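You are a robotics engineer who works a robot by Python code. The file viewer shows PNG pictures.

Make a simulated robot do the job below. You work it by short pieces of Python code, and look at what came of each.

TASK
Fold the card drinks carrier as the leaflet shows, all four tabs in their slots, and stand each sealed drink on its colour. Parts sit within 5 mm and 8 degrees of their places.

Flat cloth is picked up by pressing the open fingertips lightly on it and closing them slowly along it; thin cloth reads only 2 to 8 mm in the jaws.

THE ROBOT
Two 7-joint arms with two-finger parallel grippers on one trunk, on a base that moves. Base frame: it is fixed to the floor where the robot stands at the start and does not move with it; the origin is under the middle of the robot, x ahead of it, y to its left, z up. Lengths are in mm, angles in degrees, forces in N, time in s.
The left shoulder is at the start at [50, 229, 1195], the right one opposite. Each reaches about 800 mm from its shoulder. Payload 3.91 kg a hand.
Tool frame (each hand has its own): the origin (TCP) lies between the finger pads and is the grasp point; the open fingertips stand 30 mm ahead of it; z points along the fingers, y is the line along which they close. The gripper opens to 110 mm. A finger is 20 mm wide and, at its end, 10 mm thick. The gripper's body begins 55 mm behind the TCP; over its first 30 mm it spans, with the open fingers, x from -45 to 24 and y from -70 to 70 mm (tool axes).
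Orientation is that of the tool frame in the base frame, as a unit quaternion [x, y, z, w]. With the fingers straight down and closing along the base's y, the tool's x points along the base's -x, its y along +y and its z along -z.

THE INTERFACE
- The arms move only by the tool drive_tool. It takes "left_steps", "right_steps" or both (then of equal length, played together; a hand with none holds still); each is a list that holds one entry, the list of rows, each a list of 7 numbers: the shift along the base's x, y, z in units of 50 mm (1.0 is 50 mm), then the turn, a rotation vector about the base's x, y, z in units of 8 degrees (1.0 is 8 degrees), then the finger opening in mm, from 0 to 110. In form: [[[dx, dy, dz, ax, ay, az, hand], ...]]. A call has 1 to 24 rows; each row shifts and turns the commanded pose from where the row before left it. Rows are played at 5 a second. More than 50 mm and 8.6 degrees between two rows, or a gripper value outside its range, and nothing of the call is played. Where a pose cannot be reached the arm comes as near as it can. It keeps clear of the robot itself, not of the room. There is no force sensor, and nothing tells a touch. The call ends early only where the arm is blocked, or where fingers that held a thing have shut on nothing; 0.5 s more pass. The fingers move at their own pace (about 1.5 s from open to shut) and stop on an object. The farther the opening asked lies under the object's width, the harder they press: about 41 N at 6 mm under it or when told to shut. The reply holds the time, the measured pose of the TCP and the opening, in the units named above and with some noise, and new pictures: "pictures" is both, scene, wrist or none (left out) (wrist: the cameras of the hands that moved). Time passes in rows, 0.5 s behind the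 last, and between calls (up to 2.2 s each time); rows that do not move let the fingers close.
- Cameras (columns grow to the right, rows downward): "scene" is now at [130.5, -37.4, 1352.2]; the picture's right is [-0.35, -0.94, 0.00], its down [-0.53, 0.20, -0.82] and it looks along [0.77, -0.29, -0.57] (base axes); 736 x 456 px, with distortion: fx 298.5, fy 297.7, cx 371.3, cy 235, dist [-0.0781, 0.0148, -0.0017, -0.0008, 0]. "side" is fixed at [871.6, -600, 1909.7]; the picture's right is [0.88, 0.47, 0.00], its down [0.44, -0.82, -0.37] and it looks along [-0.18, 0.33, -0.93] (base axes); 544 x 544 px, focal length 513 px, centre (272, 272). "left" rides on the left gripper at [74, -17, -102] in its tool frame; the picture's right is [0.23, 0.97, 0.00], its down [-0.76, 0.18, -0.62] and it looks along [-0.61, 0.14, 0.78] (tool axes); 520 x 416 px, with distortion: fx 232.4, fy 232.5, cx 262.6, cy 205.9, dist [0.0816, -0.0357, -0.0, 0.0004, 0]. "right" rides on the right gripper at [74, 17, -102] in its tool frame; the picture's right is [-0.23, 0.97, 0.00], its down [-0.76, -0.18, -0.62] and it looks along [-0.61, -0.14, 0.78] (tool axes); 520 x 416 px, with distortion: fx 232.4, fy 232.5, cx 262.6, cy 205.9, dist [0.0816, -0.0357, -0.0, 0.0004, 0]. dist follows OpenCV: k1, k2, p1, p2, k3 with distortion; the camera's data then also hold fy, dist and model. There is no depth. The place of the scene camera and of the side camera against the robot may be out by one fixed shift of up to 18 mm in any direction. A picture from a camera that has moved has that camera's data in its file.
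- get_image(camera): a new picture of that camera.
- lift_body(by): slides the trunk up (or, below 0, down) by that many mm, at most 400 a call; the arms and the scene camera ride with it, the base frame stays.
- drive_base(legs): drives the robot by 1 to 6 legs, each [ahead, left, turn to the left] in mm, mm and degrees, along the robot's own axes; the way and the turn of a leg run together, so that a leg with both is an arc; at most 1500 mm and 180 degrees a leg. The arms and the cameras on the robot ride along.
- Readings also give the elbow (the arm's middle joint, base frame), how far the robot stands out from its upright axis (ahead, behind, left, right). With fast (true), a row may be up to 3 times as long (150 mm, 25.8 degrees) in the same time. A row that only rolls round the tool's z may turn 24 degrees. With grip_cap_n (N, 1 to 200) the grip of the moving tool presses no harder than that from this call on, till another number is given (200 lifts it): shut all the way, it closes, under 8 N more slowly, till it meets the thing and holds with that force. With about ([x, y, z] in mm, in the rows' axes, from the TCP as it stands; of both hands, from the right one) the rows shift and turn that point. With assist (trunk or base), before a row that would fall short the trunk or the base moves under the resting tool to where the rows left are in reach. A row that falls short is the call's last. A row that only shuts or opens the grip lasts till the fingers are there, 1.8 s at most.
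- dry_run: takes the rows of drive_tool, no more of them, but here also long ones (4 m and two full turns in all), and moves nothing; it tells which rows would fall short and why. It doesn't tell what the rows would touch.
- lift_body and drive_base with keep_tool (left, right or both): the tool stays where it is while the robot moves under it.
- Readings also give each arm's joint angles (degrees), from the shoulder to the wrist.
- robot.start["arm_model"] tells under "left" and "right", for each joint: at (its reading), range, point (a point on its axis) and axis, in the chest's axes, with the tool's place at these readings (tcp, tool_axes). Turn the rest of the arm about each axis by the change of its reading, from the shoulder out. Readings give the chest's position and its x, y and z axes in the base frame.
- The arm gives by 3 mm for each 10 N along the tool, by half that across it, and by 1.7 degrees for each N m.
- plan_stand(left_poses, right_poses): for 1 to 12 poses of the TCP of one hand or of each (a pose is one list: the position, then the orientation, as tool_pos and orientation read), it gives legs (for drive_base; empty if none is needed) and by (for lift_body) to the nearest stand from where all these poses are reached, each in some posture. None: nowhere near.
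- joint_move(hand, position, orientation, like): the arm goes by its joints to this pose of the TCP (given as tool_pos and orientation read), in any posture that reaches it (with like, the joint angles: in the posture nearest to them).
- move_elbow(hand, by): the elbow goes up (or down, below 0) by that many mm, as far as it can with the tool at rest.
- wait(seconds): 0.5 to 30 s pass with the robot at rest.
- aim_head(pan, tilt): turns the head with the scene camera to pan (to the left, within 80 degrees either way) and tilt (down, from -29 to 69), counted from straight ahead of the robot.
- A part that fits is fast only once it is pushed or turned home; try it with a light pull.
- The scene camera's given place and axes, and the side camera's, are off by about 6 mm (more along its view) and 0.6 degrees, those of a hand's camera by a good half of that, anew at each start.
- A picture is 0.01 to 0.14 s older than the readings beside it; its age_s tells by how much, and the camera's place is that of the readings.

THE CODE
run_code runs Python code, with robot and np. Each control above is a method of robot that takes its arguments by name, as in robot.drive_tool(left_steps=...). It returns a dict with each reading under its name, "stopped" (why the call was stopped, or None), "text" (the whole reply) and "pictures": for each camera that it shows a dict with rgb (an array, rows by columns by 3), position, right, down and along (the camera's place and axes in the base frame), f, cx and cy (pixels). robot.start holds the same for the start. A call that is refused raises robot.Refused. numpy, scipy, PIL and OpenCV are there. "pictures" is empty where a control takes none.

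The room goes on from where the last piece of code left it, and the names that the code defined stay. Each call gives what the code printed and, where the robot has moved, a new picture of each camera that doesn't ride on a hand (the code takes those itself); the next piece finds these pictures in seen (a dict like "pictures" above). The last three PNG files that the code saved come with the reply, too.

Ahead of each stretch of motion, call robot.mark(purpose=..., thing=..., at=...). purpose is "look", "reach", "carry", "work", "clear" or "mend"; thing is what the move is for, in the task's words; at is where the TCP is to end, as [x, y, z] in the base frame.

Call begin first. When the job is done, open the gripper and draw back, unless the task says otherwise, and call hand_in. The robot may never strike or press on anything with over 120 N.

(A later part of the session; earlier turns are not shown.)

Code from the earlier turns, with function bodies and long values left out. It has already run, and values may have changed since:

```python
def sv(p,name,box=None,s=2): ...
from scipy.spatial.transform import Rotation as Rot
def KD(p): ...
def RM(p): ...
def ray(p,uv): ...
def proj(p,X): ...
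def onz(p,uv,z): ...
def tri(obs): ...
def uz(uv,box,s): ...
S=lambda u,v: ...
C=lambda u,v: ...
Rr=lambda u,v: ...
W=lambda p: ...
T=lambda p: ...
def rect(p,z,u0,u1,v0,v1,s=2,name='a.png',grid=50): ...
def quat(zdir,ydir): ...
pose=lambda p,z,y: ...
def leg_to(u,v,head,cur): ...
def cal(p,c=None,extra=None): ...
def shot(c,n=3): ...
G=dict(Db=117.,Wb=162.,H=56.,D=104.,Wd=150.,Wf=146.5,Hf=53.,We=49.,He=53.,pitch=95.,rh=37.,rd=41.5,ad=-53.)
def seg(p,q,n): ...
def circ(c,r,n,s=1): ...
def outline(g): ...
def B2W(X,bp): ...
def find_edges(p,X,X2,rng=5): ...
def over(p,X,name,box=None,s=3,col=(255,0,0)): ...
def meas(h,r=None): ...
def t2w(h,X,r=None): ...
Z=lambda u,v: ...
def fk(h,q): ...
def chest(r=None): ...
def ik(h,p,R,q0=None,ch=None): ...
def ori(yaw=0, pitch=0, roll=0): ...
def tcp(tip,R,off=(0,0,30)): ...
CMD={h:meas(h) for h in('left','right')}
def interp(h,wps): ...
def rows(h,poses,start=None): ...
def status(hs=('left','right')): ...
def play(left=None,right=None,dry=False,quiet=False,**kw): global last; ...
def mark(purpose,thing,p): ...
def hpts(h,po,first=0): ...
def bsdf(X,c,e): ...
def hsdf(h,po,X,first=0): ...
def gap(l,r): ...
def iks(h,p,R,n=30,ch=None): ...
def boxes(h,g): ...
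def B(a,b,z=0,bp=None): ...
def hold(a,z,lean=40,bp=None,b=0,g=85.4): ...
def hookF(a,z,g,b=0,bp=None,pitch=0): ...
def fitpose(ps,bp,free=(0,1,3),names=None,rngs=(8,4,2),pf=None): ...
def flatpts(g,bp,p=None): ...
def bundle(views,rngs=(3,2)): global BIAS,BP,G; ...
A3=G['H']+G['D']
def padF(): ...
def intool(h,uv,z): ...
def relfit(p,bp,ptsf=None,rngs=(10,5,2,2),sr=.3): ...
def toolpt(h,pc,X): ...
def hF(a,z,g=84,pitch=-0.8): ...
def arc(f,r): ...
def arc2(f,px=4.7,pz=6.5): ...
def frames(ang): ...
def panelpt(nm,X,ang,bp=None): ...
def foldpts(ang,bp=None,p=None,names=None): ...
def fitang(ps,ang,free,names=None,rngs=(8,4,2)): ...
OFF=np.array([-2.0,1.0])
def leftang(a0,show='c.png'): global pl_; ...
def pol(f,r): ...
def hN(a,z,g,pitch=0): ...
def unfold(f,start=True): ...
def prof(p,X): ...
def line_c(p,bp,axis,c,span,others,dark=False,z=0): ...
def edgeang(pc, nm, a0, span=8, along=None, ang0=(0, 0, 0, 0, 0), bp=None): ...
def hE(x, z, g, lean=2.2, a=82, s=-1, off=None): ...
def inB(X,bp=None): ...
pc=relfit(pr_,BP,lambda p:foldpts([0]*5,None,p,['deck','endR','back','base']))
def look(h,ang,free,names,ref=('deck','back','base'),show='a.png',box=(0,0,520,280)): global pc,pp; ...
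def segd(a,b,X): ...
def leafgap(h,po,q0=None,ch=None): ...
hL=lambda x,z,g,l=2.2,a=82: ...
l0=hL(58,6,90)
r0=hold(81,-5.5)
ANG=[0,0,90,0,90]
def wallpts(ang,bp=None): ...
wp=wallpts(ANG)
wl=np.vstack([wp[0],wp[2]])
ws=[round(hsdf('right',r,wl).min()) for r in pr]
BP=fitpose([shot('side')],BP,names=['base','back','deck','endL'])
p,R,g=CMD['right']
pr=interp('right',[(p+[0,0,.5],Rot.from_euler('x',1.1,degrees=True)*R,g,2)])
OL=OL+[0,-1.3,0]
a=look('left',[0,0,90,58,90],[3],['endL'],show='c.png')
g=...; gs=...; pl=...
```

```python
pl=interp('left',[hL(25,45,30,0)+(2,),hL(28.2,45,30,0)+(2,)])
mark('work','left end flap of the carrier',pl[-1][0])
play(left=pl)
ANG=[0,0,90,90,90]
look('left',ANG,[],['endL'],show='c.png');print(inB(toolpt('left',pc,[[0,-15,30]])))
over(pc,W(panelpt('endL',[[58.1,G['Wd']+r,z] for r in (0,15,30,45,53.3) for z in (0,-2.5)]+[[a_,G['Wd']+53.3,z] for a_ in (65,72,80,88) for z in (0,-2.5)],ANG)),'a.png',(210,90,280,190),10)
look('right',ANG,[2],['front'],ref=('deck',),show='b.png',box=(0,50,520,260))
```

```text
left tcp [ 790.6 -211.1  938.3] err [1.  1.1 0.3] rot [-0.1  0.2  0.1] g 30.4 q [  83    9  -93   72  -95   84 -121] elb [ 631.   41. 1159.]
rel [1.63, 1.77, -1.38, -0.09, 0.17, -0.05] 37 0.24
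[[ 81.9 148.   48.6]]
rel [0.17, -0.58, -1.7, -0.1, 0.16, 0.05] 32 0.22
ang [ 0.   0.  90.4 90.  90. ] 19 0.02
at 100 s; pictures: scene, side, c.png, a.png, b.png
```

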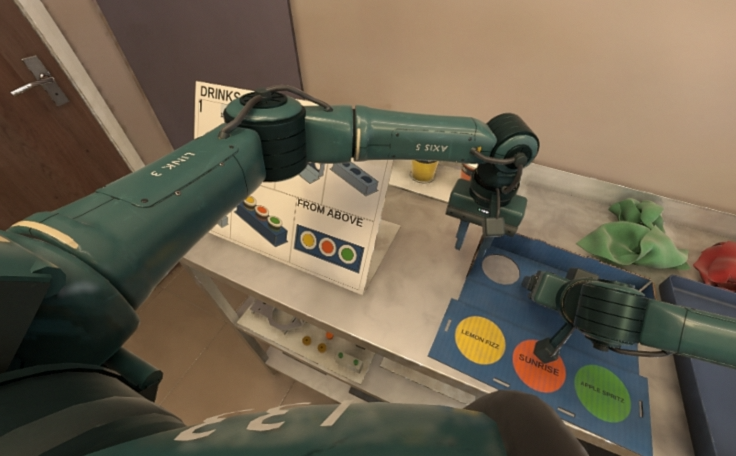

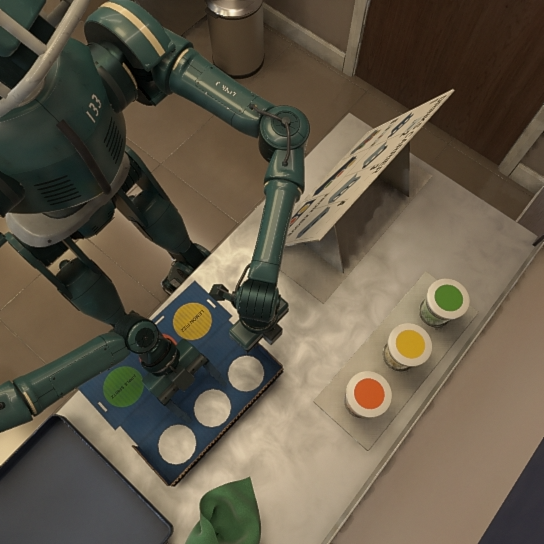

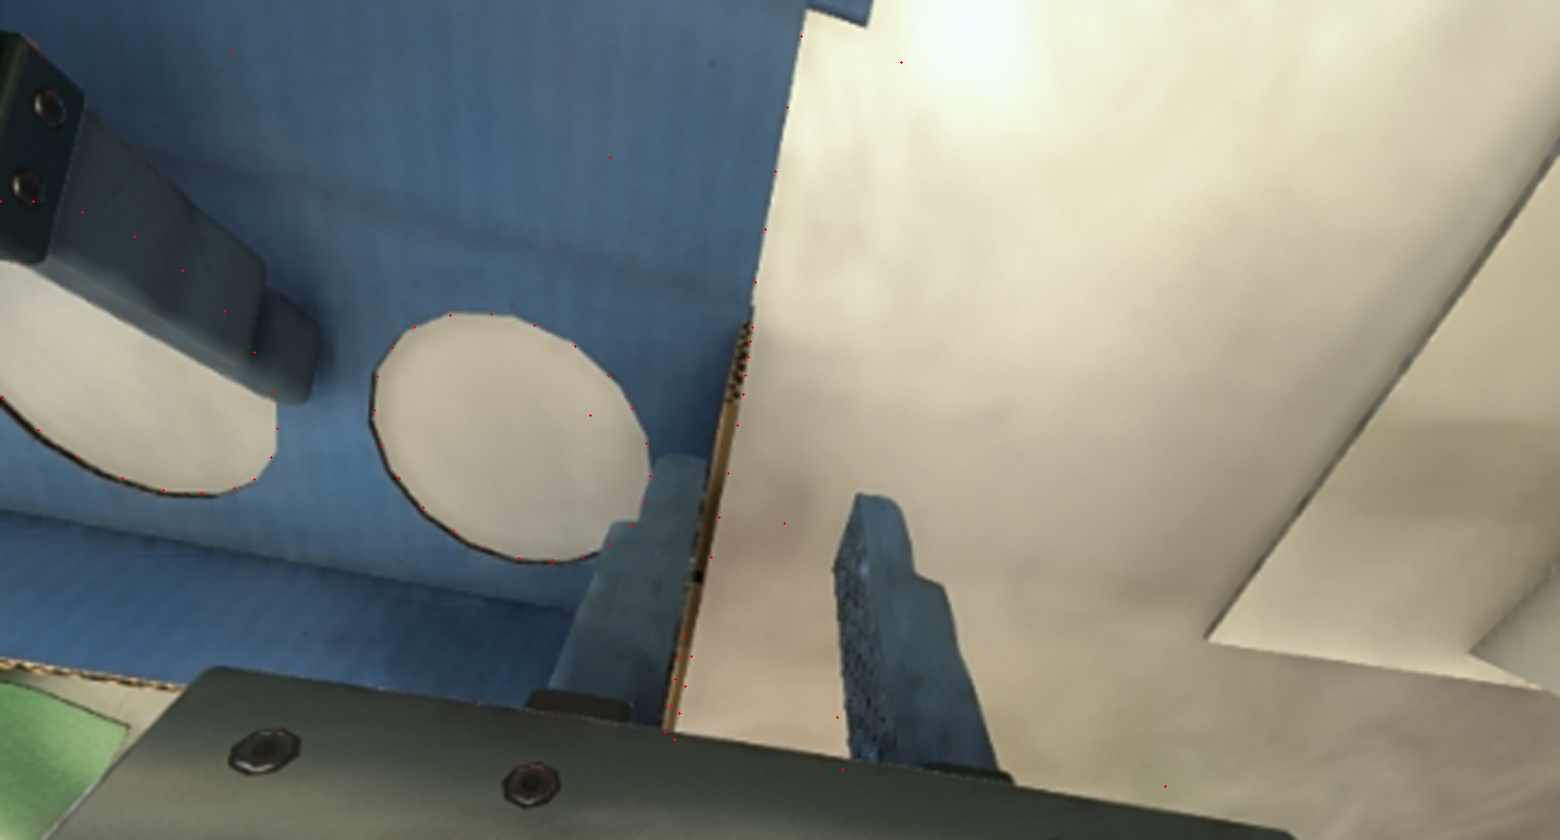

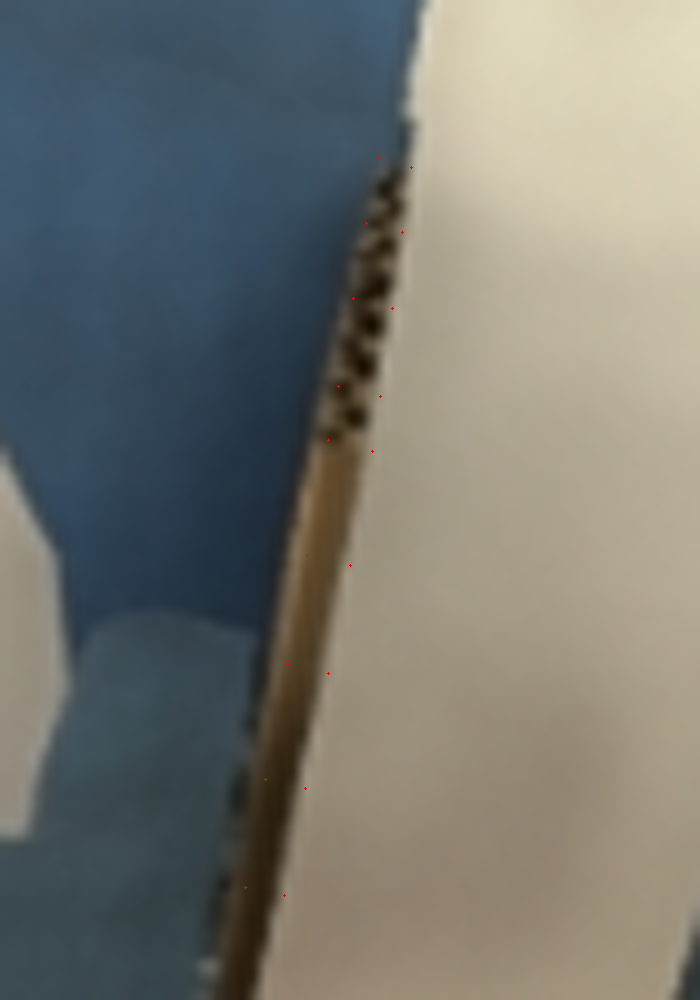

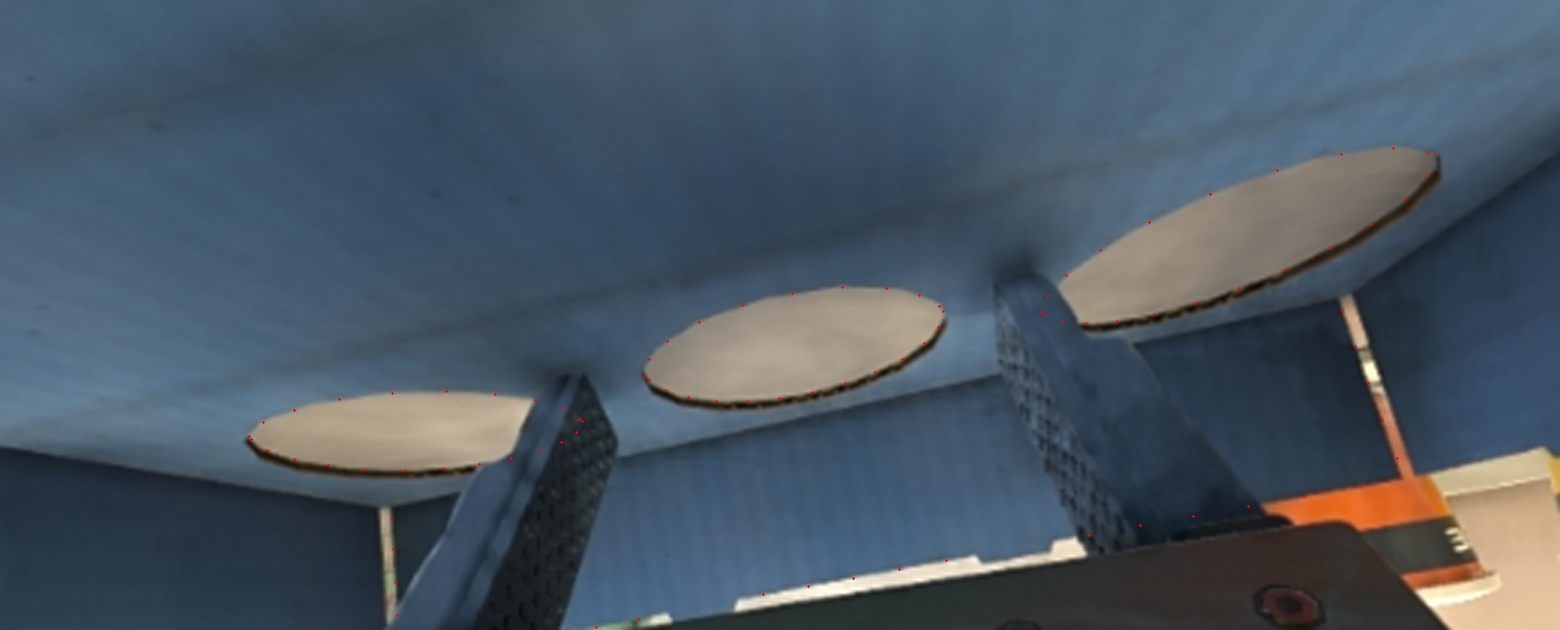

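```python
BPn=np.array([716,-300,861.6,0.])
def hD(t1,t2,g,pitch,r=105.4+1.25,n=0,dx=0,dz=0,b=-47.6,bp=None):
    # far pad's tip edge at distance r along the deck from crease 2, n outside its mid-plane
    th=np.radians(t1+t2);x=G['H']*np.cos(np.radians(t1))+r*np.cos(th)+n*np.sin(th);z=-1.25+G['H']*np.sin(np.radians(t1))+r*np.sin(th)-n*np.cos(th)
    return hookF(x+dx+OFF[0],z+dz+OFF[1],g,b,bp,pitch)
for b_ in (-20,0,20):
    lh=hold(-85,-6,40,BPn,b_);print(b_,ik('left',*lh[:2]),leafgap('left',lh)['fore'])
lh=hold(-85,0,40,BPn,-15)
for t1,t2,g,pt,r,n in ((0,0,76,-4,106.6,0),(0,45,76,0,106.6,0),(5,85,76,0,98,1.3),(15,89,70,-5,96,1.3),(30,89,40,-10,96,1.3),(45,89,20,-15,96,1.3),(58,89,20,-18,96,1.3),(90,90,20,-18,96,1.3)):
    po=hD(t1,t2,g,pt,r,n,bp=BPn);wl=np.vstack(wallpts([t1,t2,90,90,90],BPn))
    print(t1,t2,'hands',gap(lh,po),'wall-left',round(hsdf('left',lh,wl).min(),1),'wall-right',round(hsdf('right',po,wl).min(),1),ik('right',po[0],po[1],[90,20,-105,68,-85,76,-41])[:2])
```

```text
-20 (array([  70.5,   -6.9, -108.8,  106.7, -149.1,   99.2,  -63.6]), 0.0, array([ 611.9,  -47.8, 1086.4]), array([ 497.3, -320. , 1030.6])) 144
0 (array([  70. ,   -3.1, -108.8,  110.6, -150.7,   99.9,  -63.9]), 0.0, array([ 613. ,  -27.6, 1083. ]), array([ 497.3, -300. , 1030.6])) 141
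20 (array([  69.5,    0.7, -108.8,  114.2, -152.4,  100.3,  -64.4]), 0.0, array([ 612.8,   -7. , 1080. ]), array([ 497.3, -280. , 1030.6])) 140
0 0 hands 143.5 wall-left 152.1 wall-right 0.1 (array([  86.1,   21.2, -105.5,   65.6,  -83.2,   75.9,  -44.1]), 0.0)
0 45 hands 128.2 wall-left 123.6 wall-right 1.8 (array([  95.1,   28.9, -104.5,   84.4,  -84.2,   78.5,  -33.4]), 0.0)
5 85 hands 61.8 wall-left 93.6 wall-right -0.7 (array([  99.5,   36.1, -103.9,  104.3,  -84.4,   80.2,  -20.8]), 0.0)
15 89 hands 44.5 wall-left 68.0 wall-right 2.2 (array([ 100.2,   36.4, -103.4,  105. ,  -79.1,   82.7,  -21.1]), 0.0)
30 89 hands 47.8 wall-left 43.8 wall-right 4.8 (array([ 100.2,   36. , -103. ,  103.7,  -74.2,   85.1,  -22.5]), 0.0)
45 89 hands 38.0 wall-left 34.5 wall-right 6.5 (array([  99.2,   36. , -103.3,  103.8,  -70.5,   86.3,  -22.8]), 0.0)
58 89 hands 13.6 wall-left 12.2 wall-right 7.2 (array([  98.3,   36.8, -104. ,  106.7,  -69.1,   85.7,  -21.1]), 0.0)
90 90 hands -4.6 wall-left -5.3 wall-right 7.7 (array([  94.4,   38.5, -107.7,  115.7,  -75.3,   79. ,  -14.6]), 0.0)
at 100 s; pictures: none, as the robot has not moved
```

```python
pl=[hL(28.9,45,30,0),hL(28.9,45,30,0),hL(24,50,30,0)]
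mark('work','left end flap of the carrier',pl[-1][0]);play(left=pl,quiet=True)
look('left',ANG,[],['endL'],show='c.png');edgeang(pc,'endL',90)
over(pc,W(panelpt('endL',[[58.1,G['Wd']+r,z] for r in (0,15,30,45,53.3) for z in (0,-2.5)]+[[a_,G['Wd']+53.3,z] for a_ in (65,72,80,88) for z in (0,-2.5)],ANG)),'a.png',(210,90,280,190),8)
p,R,g=CMD['left'];lw=(np.array([625,-160,975.]),ori(0,28),70)
pl=interp('left',[(p+[-6,0,32],R,36,2),lw+(8,)])
p,R,g=CMD['right'];R2=Rot.from_euler('z',2.0,degrees=True)*Rot.from_euler('x',-.6,degrees=True)*R
pr=interp('right',[(p+[0,0,1.5],R,g,3),(p+[21,76,2],R2,g,9)])
pl+=[pl[-1]]*2
gs=[gap(l,r) for l,r in zip(pl,pr)];print(gs,leafgap('left',lw));assert min(gs)>8
mark('carry','card drinks carrier',pr[-1][0])
play(left=pl,right=pr)
BP=fitpose([shot('side')],[720,-303,861.6,0],names=['base','back','deck'],rngs=(10,8,4,2))
look('right',ANG,[2],['front','endL','endR'],ref=('deck',),show='b.png',box=(0,50,520,260))
```

```text
rel [0.85, 0.94, -0.08, -0.04, 0.14, -0.14] 35 0.21
edge angle 89.4 width 1.5 [0.08, 0.08, 0.08, 0.08, 0.08, 0.08, 0.1, 0.2, 0.2, 0.1, 0.01, -0.02, -0.07, -0.15, -0.16, -0.13]
[65.6, 71.6, 67.0, 66.1, 69.1, 68.9, 66.8, 63.2, 58.1, 51.1, 44.6, 42.5] {'e': 0.0, 'fore': 186, 'hand': 71, 'q': [81.0, 28.0, -94.0, 135.0, -129.0, 97.0, -76.0], 'el': [598.0, 134.0, 1147.0]}
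left tcp [ 625.6 -160.5  975.4] err [ 0.6 -0.5  0.4] rot [-0.1  0.  -0. ] g 70.3 q [  87   27 -100  135 -126   92  -72] elb [ 605.  134. 1181.]
right tcp [ 791.5 -301.2  892.7] err [ 0.3 -2.4  4.7] rot [-1.  -0.3 -0.6] g 86.1 q [  79   29 -108  107 -149   72  -81] elb [ 624. -581. 1136.]
fit [720.2, -309.51, 861.6, 2.37] 145 0.16
rel [-0.98, -0.98, -1.4, -0.07, 0.07, 0.06] 33 0.23
ang [ 0.   0.  90.8 90.  90. ] 33 0.25
at 104 s; pictures: scene, side, c.png, a.png, b.png
```

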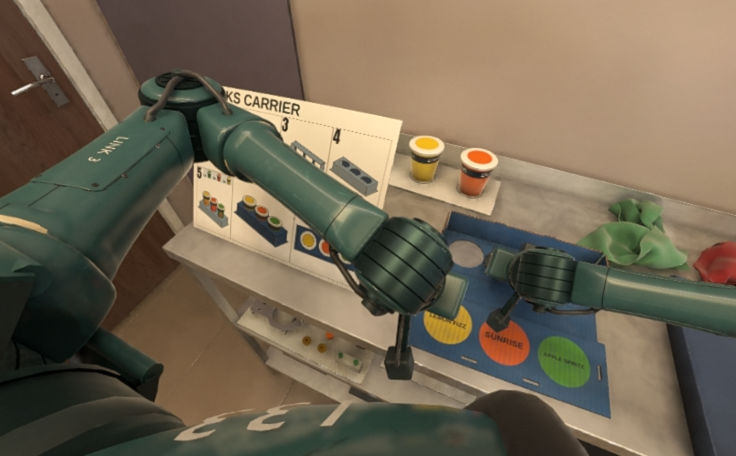

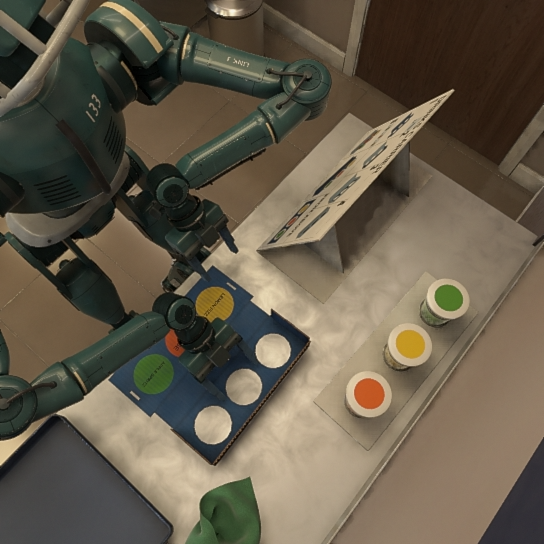

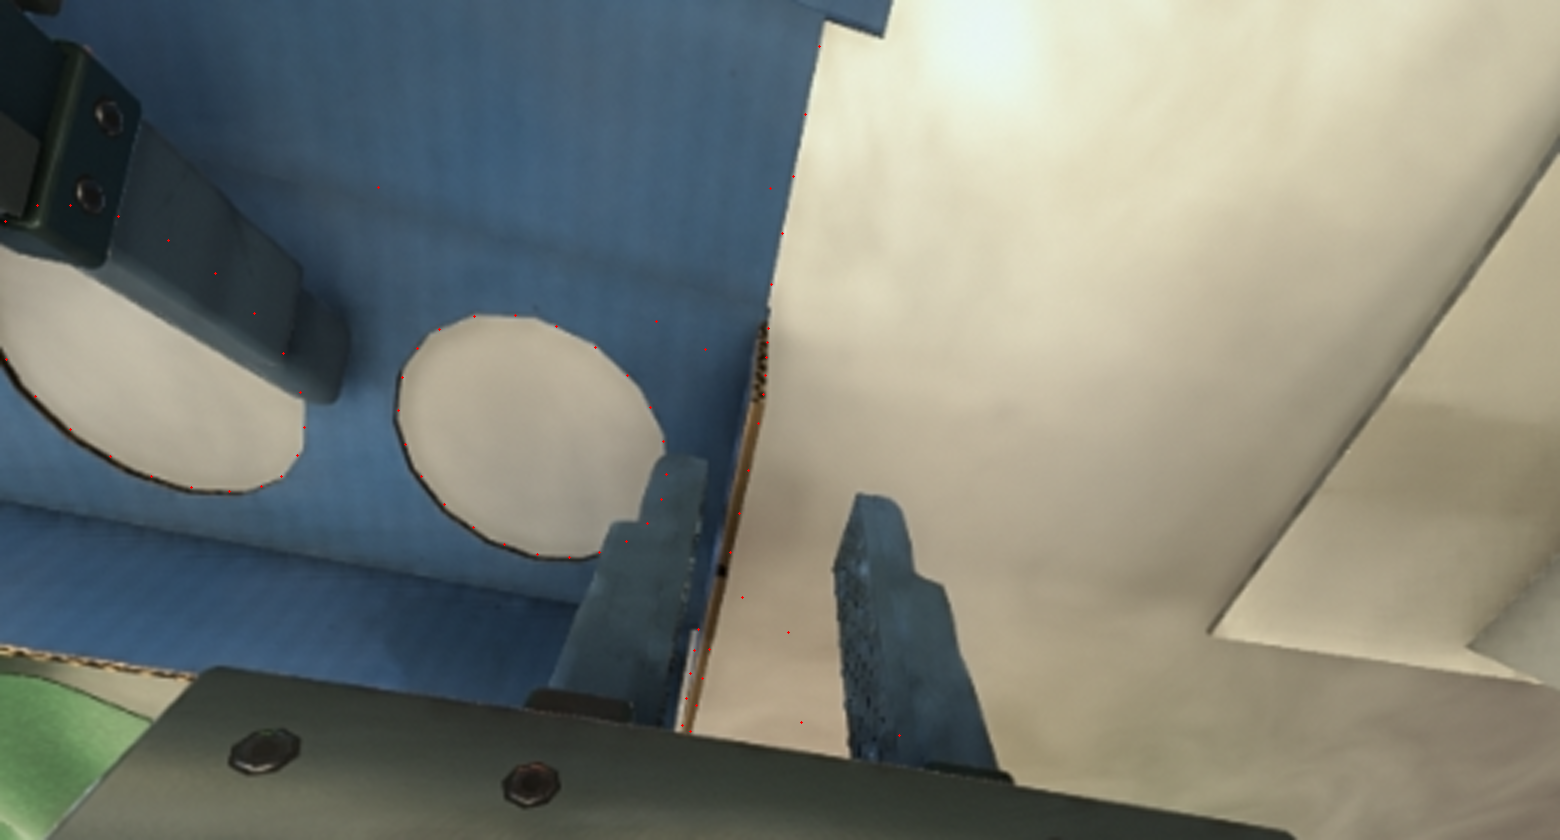

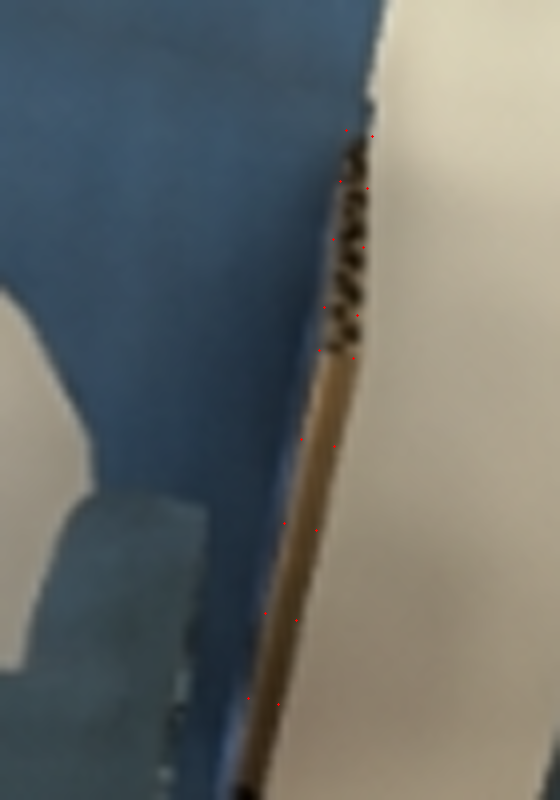

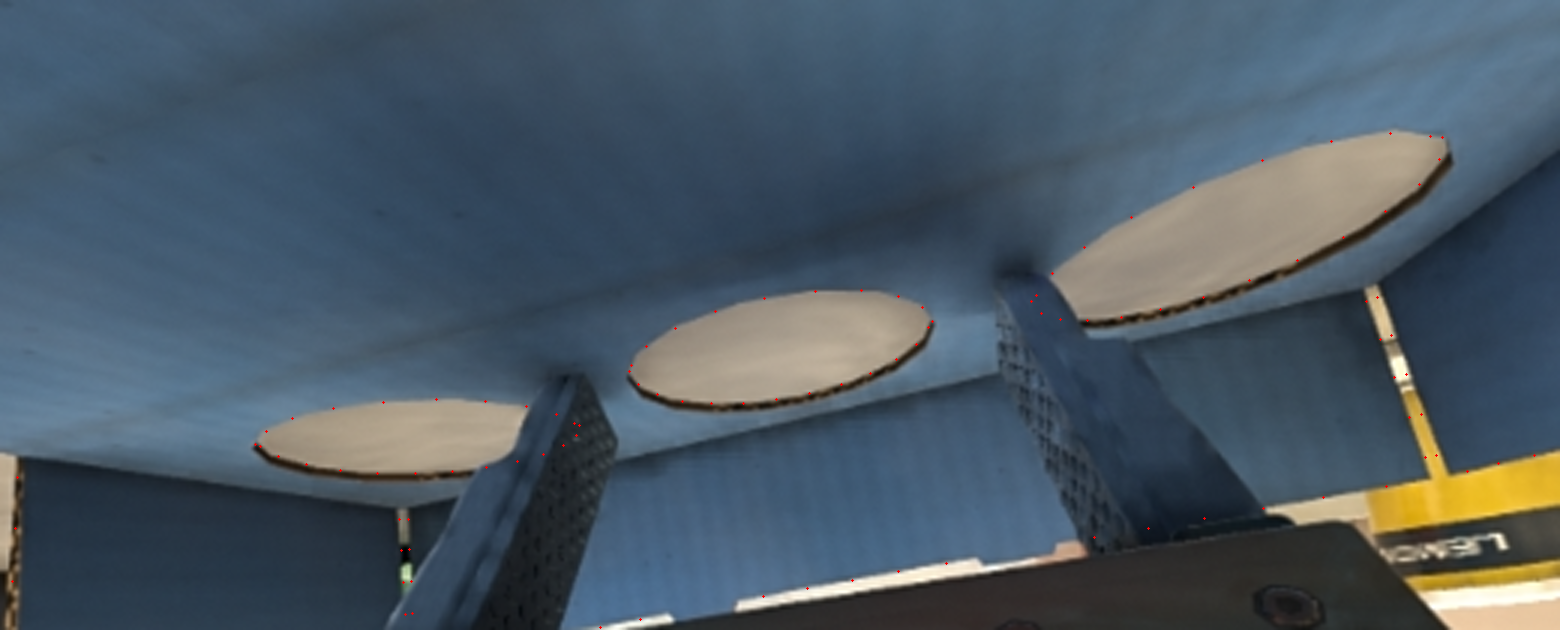

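```python
d0=hD(0,0,78,-2.6,dx=6,dz=6)
p,R,g=CMD['right']
pr=interp('right',[(p+[0,-2,16],R,g,2),(p+[8,-14,78],ori(-40,22),82,6),(d0[0]+[4,0,66],d0[1],78,7),d0+(4,)])
lh=hold(-85,-6,40,None,-20)
pl=interp('left',[CMD['left']+(5,),(lh[0]+[-4,12,26],lh[1],85.4,9),(lh[0]+[0,0,9],lh[1],85.4,2),lh+(3,)])
wl=np.vstack(wallpts(ANG))
gs=[gap(l,r) for l,r in zip(pl,pr)];ws=[round(hsdf('right',r,wl).min()) for r in pr];print(gs,ws);assert min(gs)>8 and min(ws)>5
play(left=pl,right=pr,dry=True)
mark('reach','deck of the carrier',d0[0])
play(left=pl,right=pr)
BP=fitpose([shot('side')],BP,names=['base','back','deck'])
look('right',ANG,[],['front']);print(inB(toolpt('right',pc,[[0,39,30]])),'want',A3+1.25+6,-47.6,4.75+3);edgeang(pc,'front',90,along=np.r_[-30:30:2])
look('left',ANG,[],['front','endL','endR'],show='b.png',box=(0,0,520,260))
```

```text
[43.0, 44.1, 41.7, 39.5, 45.4, 51.2, 53.1, 57.1, 74.8, 103.9, 124.3, 137.5, 150.5, 158.3, 161.9, 158.8, 152.9, 148.9, 147.9] [60, 60, 56, 51, 48, 49, 50, 49, 43, 36, 30, 25, 22, 21, 20, 11, 7, 6, 6]
every row is in reach
left tcp [ 625.4 -333.7  891.6] err [ 0.9 -1.1  6.6] rot [ 1.3 -0.9  0.2] g 86.4 q [  80  -13 -114  103 -140   94  -55] elb [ 620.  -80. 1133.]
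right tcp [ 849.3 -351.6  899.4] err [-0.9  0.3  0.3] rot [-0.3 -0.2  0.3] g 79.3 q [  75   22  -84   64 -101   86  -48] elb [ 633. -545. 1123.]
fit [720.07, -309.46, 861.6, 2.44] 145 0.15
rel [1.29, 0.03, -2.37, -0.14, 0.12, 0.1] 76 0.25
[[169.7 -48.5   7.6]] want 167.67773300951688 -47.6 7.75
edge angle 88.7 width 1.6 [0.09, 0.09, 0.09, 0.09, 0.09, 0.13, 0.25, 0.32, 0.14, -0.12, -0.14, -0.14, -0.12, -0.11, -0.12, -0.13]
rel [0.19, -0.23, -2.8, -0.08, -0.11, 0.07] 113 0.19
at 108 s; pictures: scene, side, a.png, b.png
```

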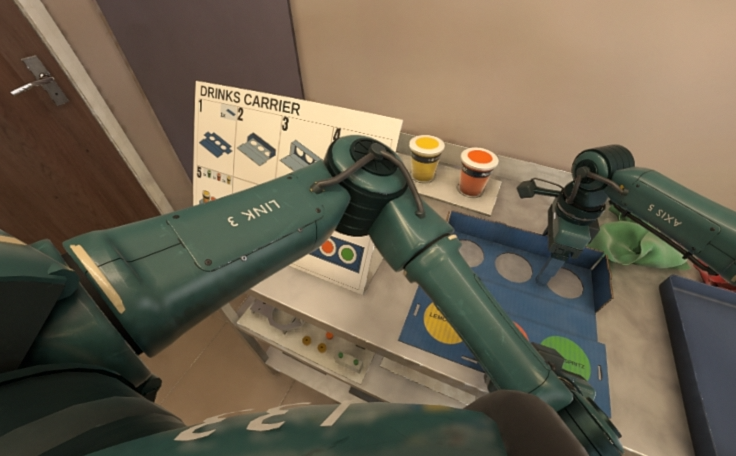

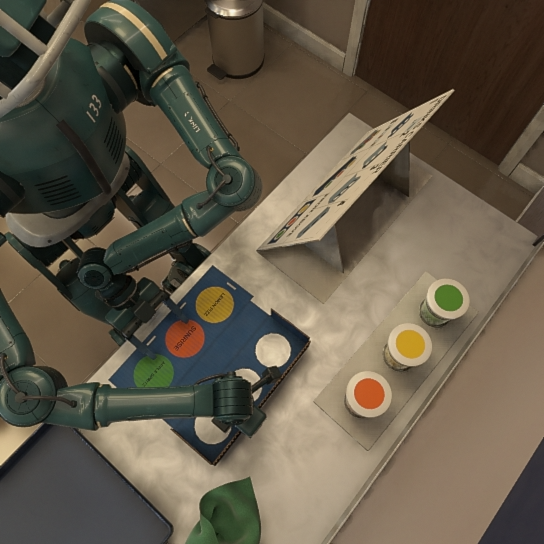

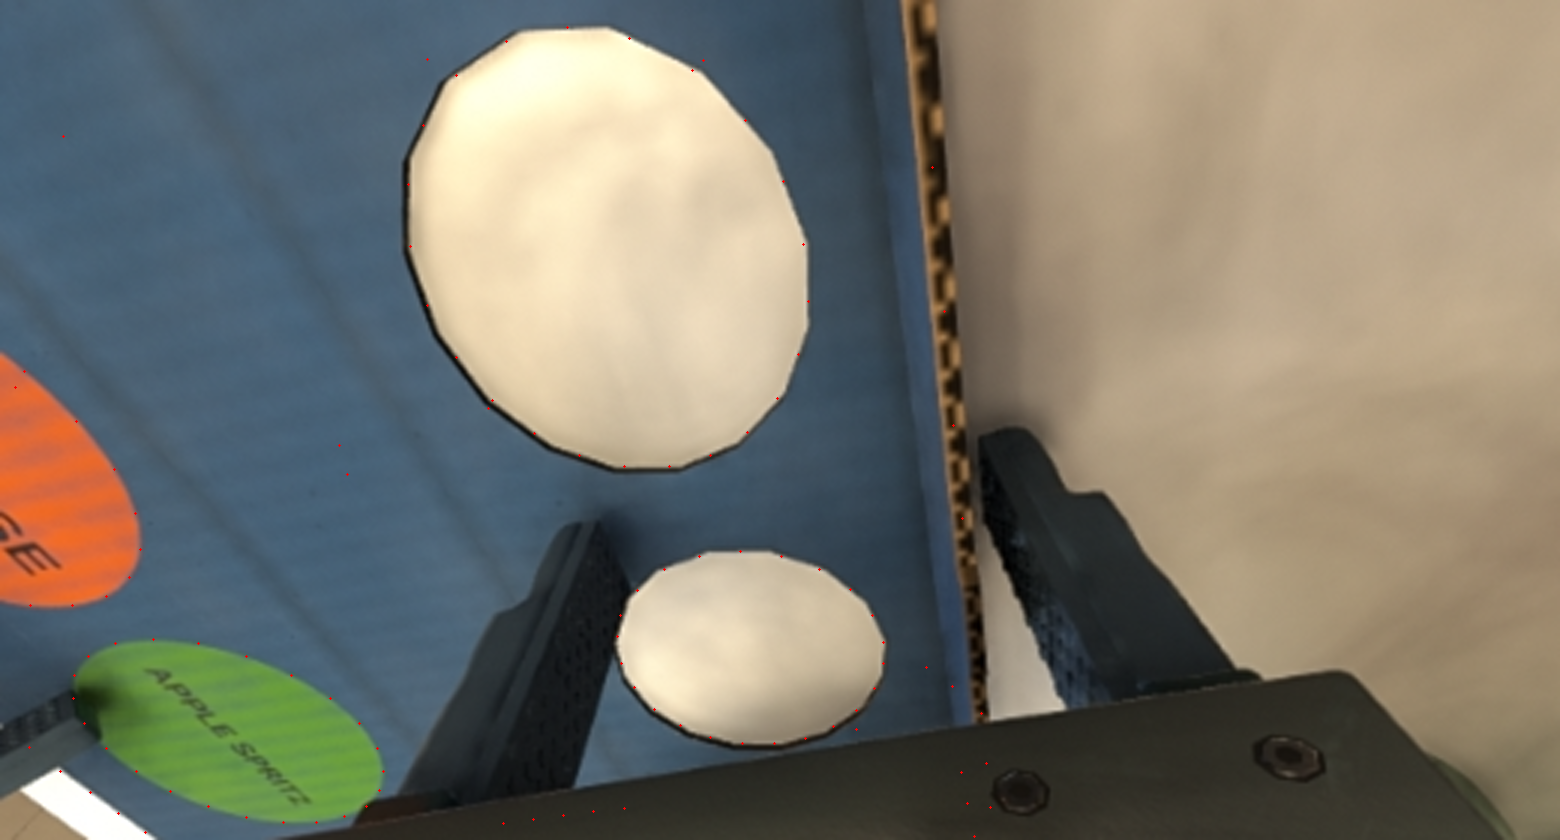

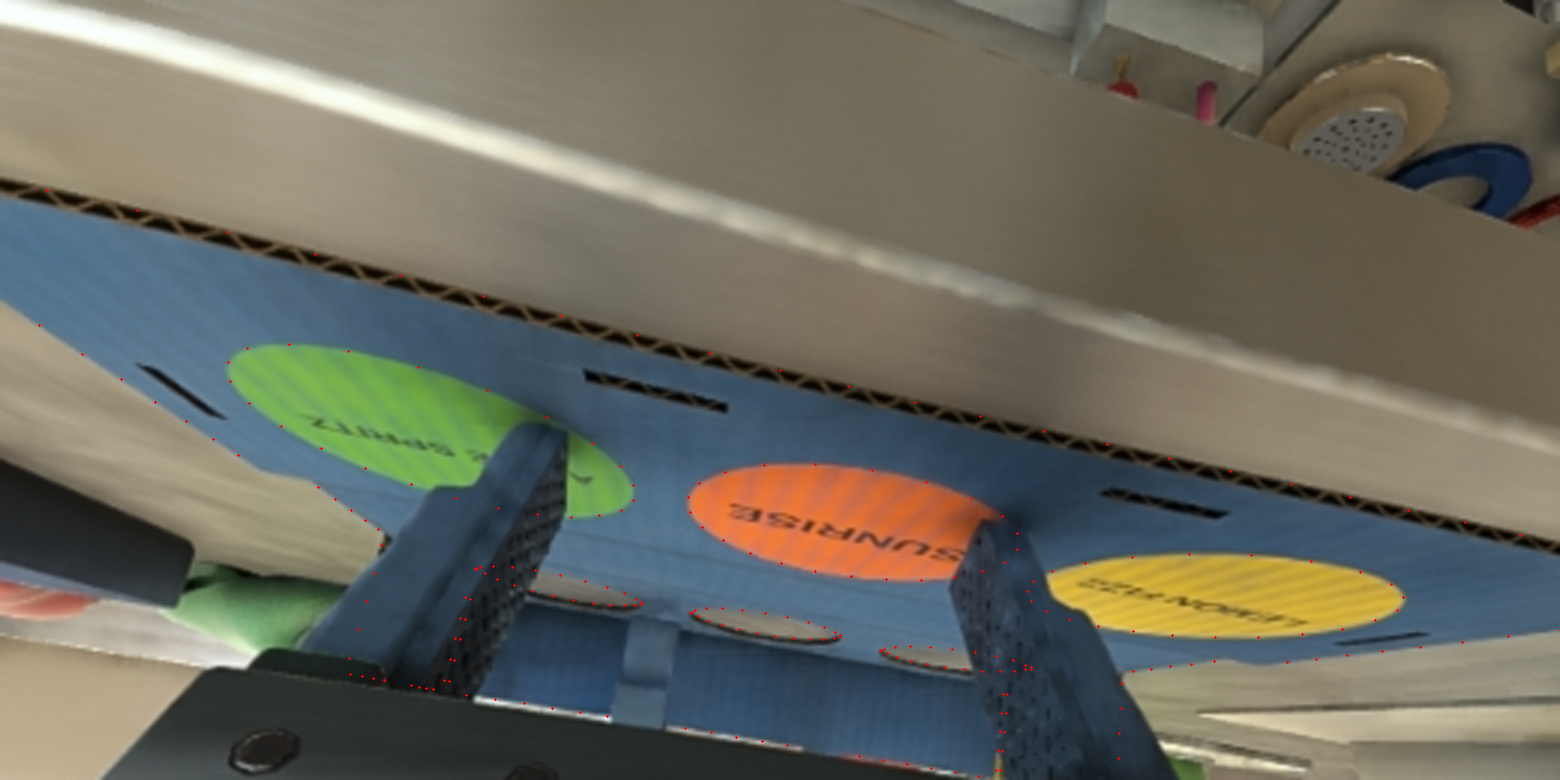

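```python
OFF=np.array([-4.2,1.0])
def hA(f,px=3.6,pz=5,pitch=-2.6,dz=-1.6,g=78): return hD(0,f,g,pitch,dx=-px*np.cos(np.radians(f)),dz=dz-pz*np.sin(np.radians(f)))
pr=[hD(0,0,78,-2.6,dx=5,dz=0),hD(0,0,78,-2.6,dx=2.5,dz=-2.8),hD(0,0,78,-2.6,dx=-1,dz=-2.6),hA(0,dz=-2.4),hA(0,dz=-2.2)]+[hA(f) for f in (2,6,12,19,26,32)]
p,R,g=CMD['left'];pl=interp('left',[(p+[0,1,0],Rot.from_euler('x',-1.2,degrees=True)*R,g,2)])
mark('work','deck of the carrier',pr[-1][0])
play(left=pl,right=pr)
def lookL(ang,free=(0,1),show='b.png'):
    global pcl,ppl
    ppl=shot('left');pcl=relfit(ppl,BP,lambda p:foldpts(ang,None,p,['base']))
    a=fitang([pcl],ang,free,['deck','front','back'],rngs=(10,6,3,2)) if free else ang
    over(pcl,foldpts(a,None,pcl)[0],show,(0,0,520,260),3);return a
a=lookL([0,31,90,90,90])
pr_=shot('right');sv(pr_,'a.png',(0,0,520,280),3)
```

```text
left tcp [ 623.4 -333.3  892.9] err [-1.1 -1.7  7.9] rot [ 1.6 -0.7  0.4] g 86.3 q [  80  -12 -114  104 -140   94  -54] elb [ 623.  -76. 1133.]
right tcp [ 826.2 -355.7  948.5] err [ 3.6 -2.9  3.1] rot [ 0.  -1.2 -0.5] g 78.7 q [  78   28  -82   77 -100   91  -41] elb [ 628. -575. 1143.]
rel [-1.44, 0.56, 1.36, -0.04, 0.64, -0.04] 73 0.2
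ang [13.2 11.9 90.  90.  90. ] 64 0.27
at 111 s; pictures: scene, side, b.png, a.png
```

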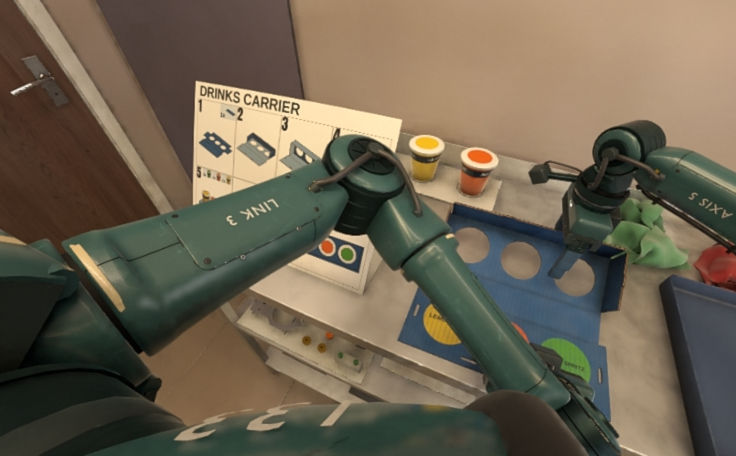

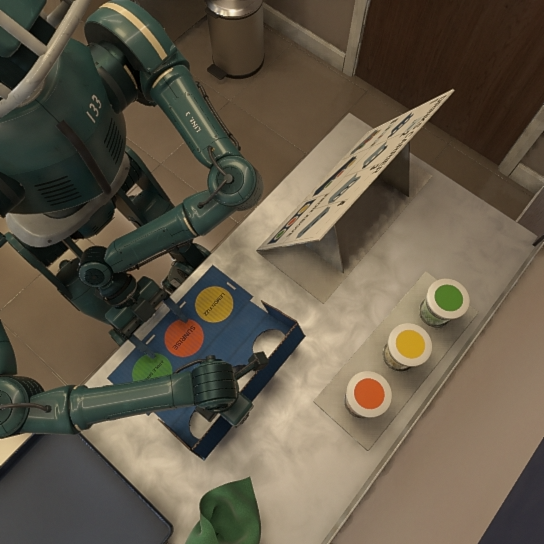

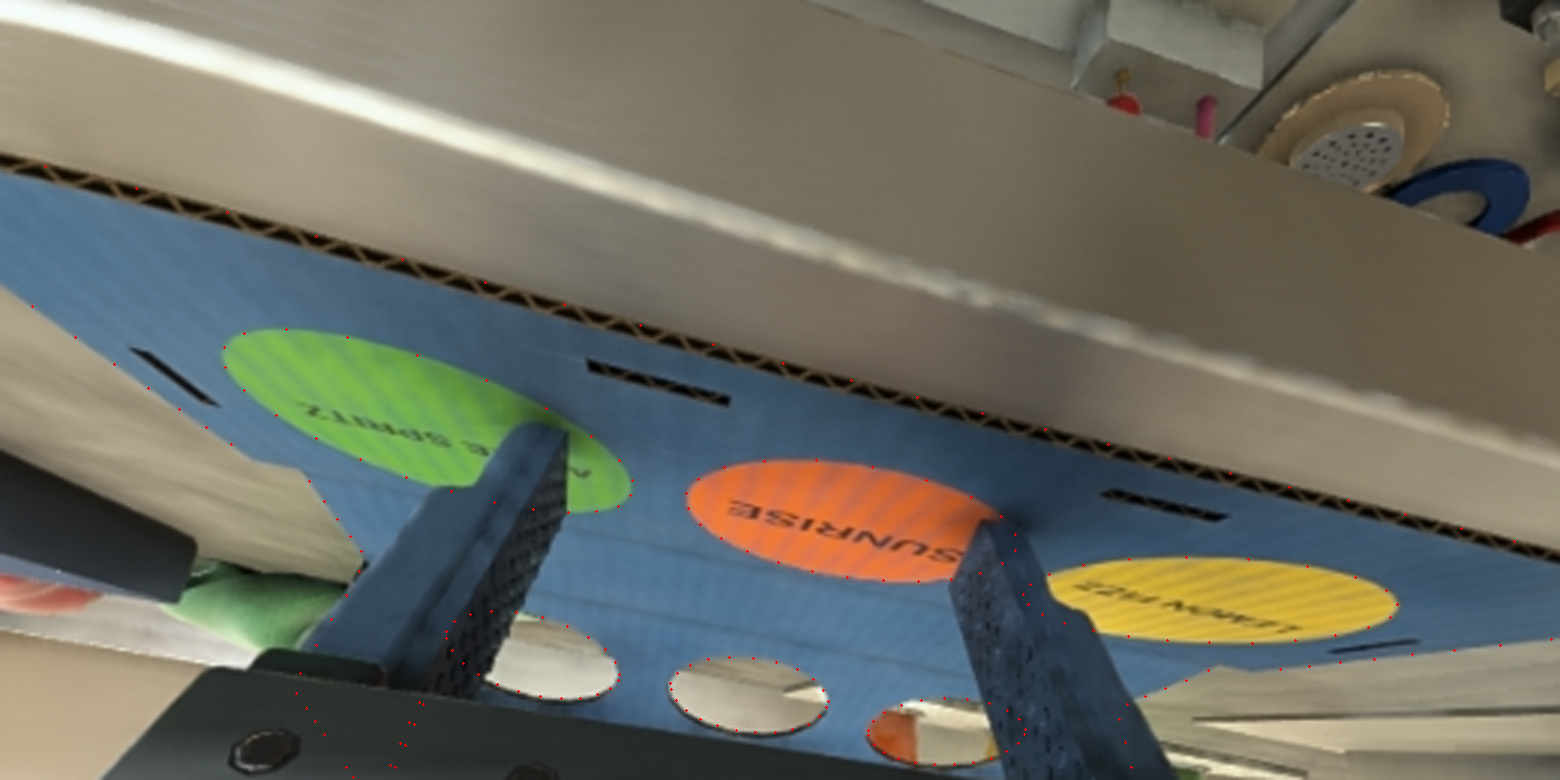

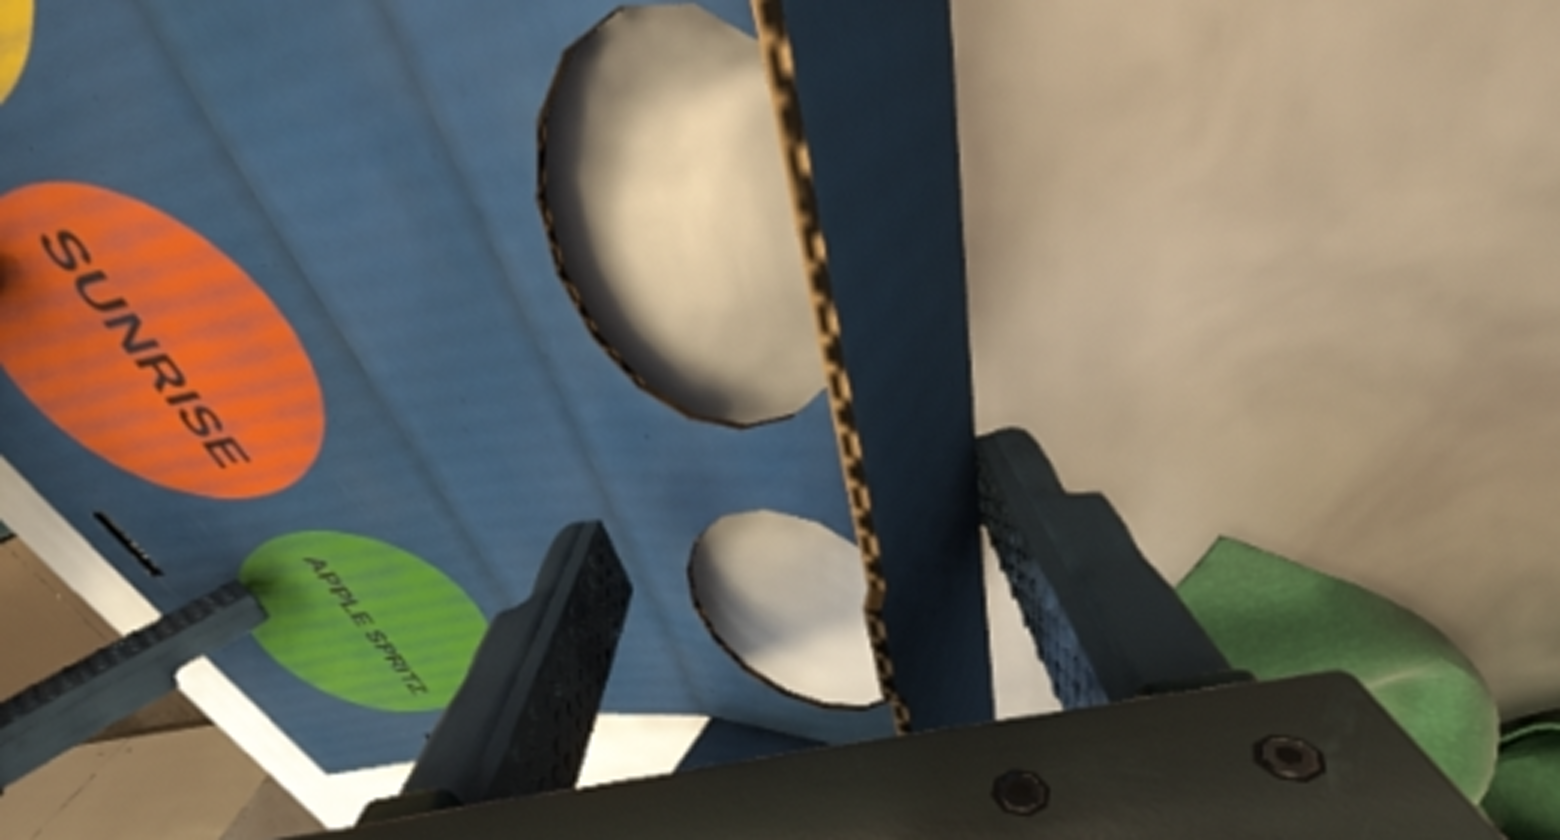

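```python
BP=fitpose([shot('side'),shot('scene')],BP+[-3,0,0,0],names=['base'])
pc=relfit(pr_,BP,lambda p:foldpts(a,None,p,['base']));print(inB(toolpt('right',pc,[[0,39.3,33]])),inB(panelpt('front',[[A3,-47,-2.5]],a)))
pr=[]
for t1,t2,px,ov in ((13,22,4,3),(12,32,3.5,3),(9,43,3,3),(6,54,2.5,3.5),(3,64,2.5,5),(1,73,2.5,8),(0,80,2,11),(0,85,2,12),(0,88,2,12)):
    pr.append(hD(t1,t2,78,-2.6,dx=-px,dz=-ov))
print(np.array([p[0] for p in [CMD['right']]+pr]),[gap(meas('left'),p) for p in pr])
mark('work','deck of the carrier',pr[-1][0])
play(right=pr);status(['left'])
a=lookL([3,84,90,90,90])
pr_=shot('right');pc=relfit(pr_,BP,lambda p:foldpts(a,None,p,['base']));over(pc,foldpts(a,None,pc)[0],'a.png',(0,0,520,280),3)
print(inB(toolpt('right',pc,[[0,39.3,33]])),inB(panelpt('front',[[A3,-47,-2.5]],a)))
```

```text
fit [717.58, -309.41, 861.6, 1.7] 146 0.25
rel [3.56, -1.92, -3.6, -0.06, -0.06, 0.05] 48 0.24
[[149.8 -48.4  54.9]] [[150.2 -47.   56.5]]
[[ 822.6 -352.8  945.4]
 [ 814.1 -354.2  963.6]
 [ 804.2 -354.5  975.6]
 [ 794.2 -354.8  982.7]
 [ 782.7 -355.1  987.7]
 [ 771.3 -355.5  989.1]
 [ 759.1 -355.8  988.6]
 [ 748.7 -356.1  987.1]
 [ 739.5 -356.4  987.3]
 [ 733.9 -356.6  987.7]] [126.7, 124.4, 116.2, 105.8, 94.8, 82.6, 72.3, 63.1, 57.5]
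right tcp [ 736.4 -358.3  996.5] err [ 2.4 -1.7  8.8] rot [-0.  -2.  -0.5] g 77.3 q [ 80  38 -79 103 -96  97 -24] elb [ 605. -625. 1154.]
left tcp [ 622.9 -333.2  893. ] err [-1.6 -1.6  8. ] rot [ 1.6 -0.8  0.2] g 86.3 q [  80  -12 -114  104 -140   94  -54] elb [ 618.  -73. 1131.]
rel [-0.49, 0.56, -1.57, -0.02, 0.16, 0.1] 73 0.03
ang [-0.6 88.1 90.  90.  90. ] 30 0.24
rel [2.7, -1.83, -3.83, 0.06, -0.07, 0.01] 48 0.23
[[ 60.  -48.3 103.6]] [[ 59.7 -47.  104.7]]
at 113 s; pictures: scene, side, b.png, a.png
```

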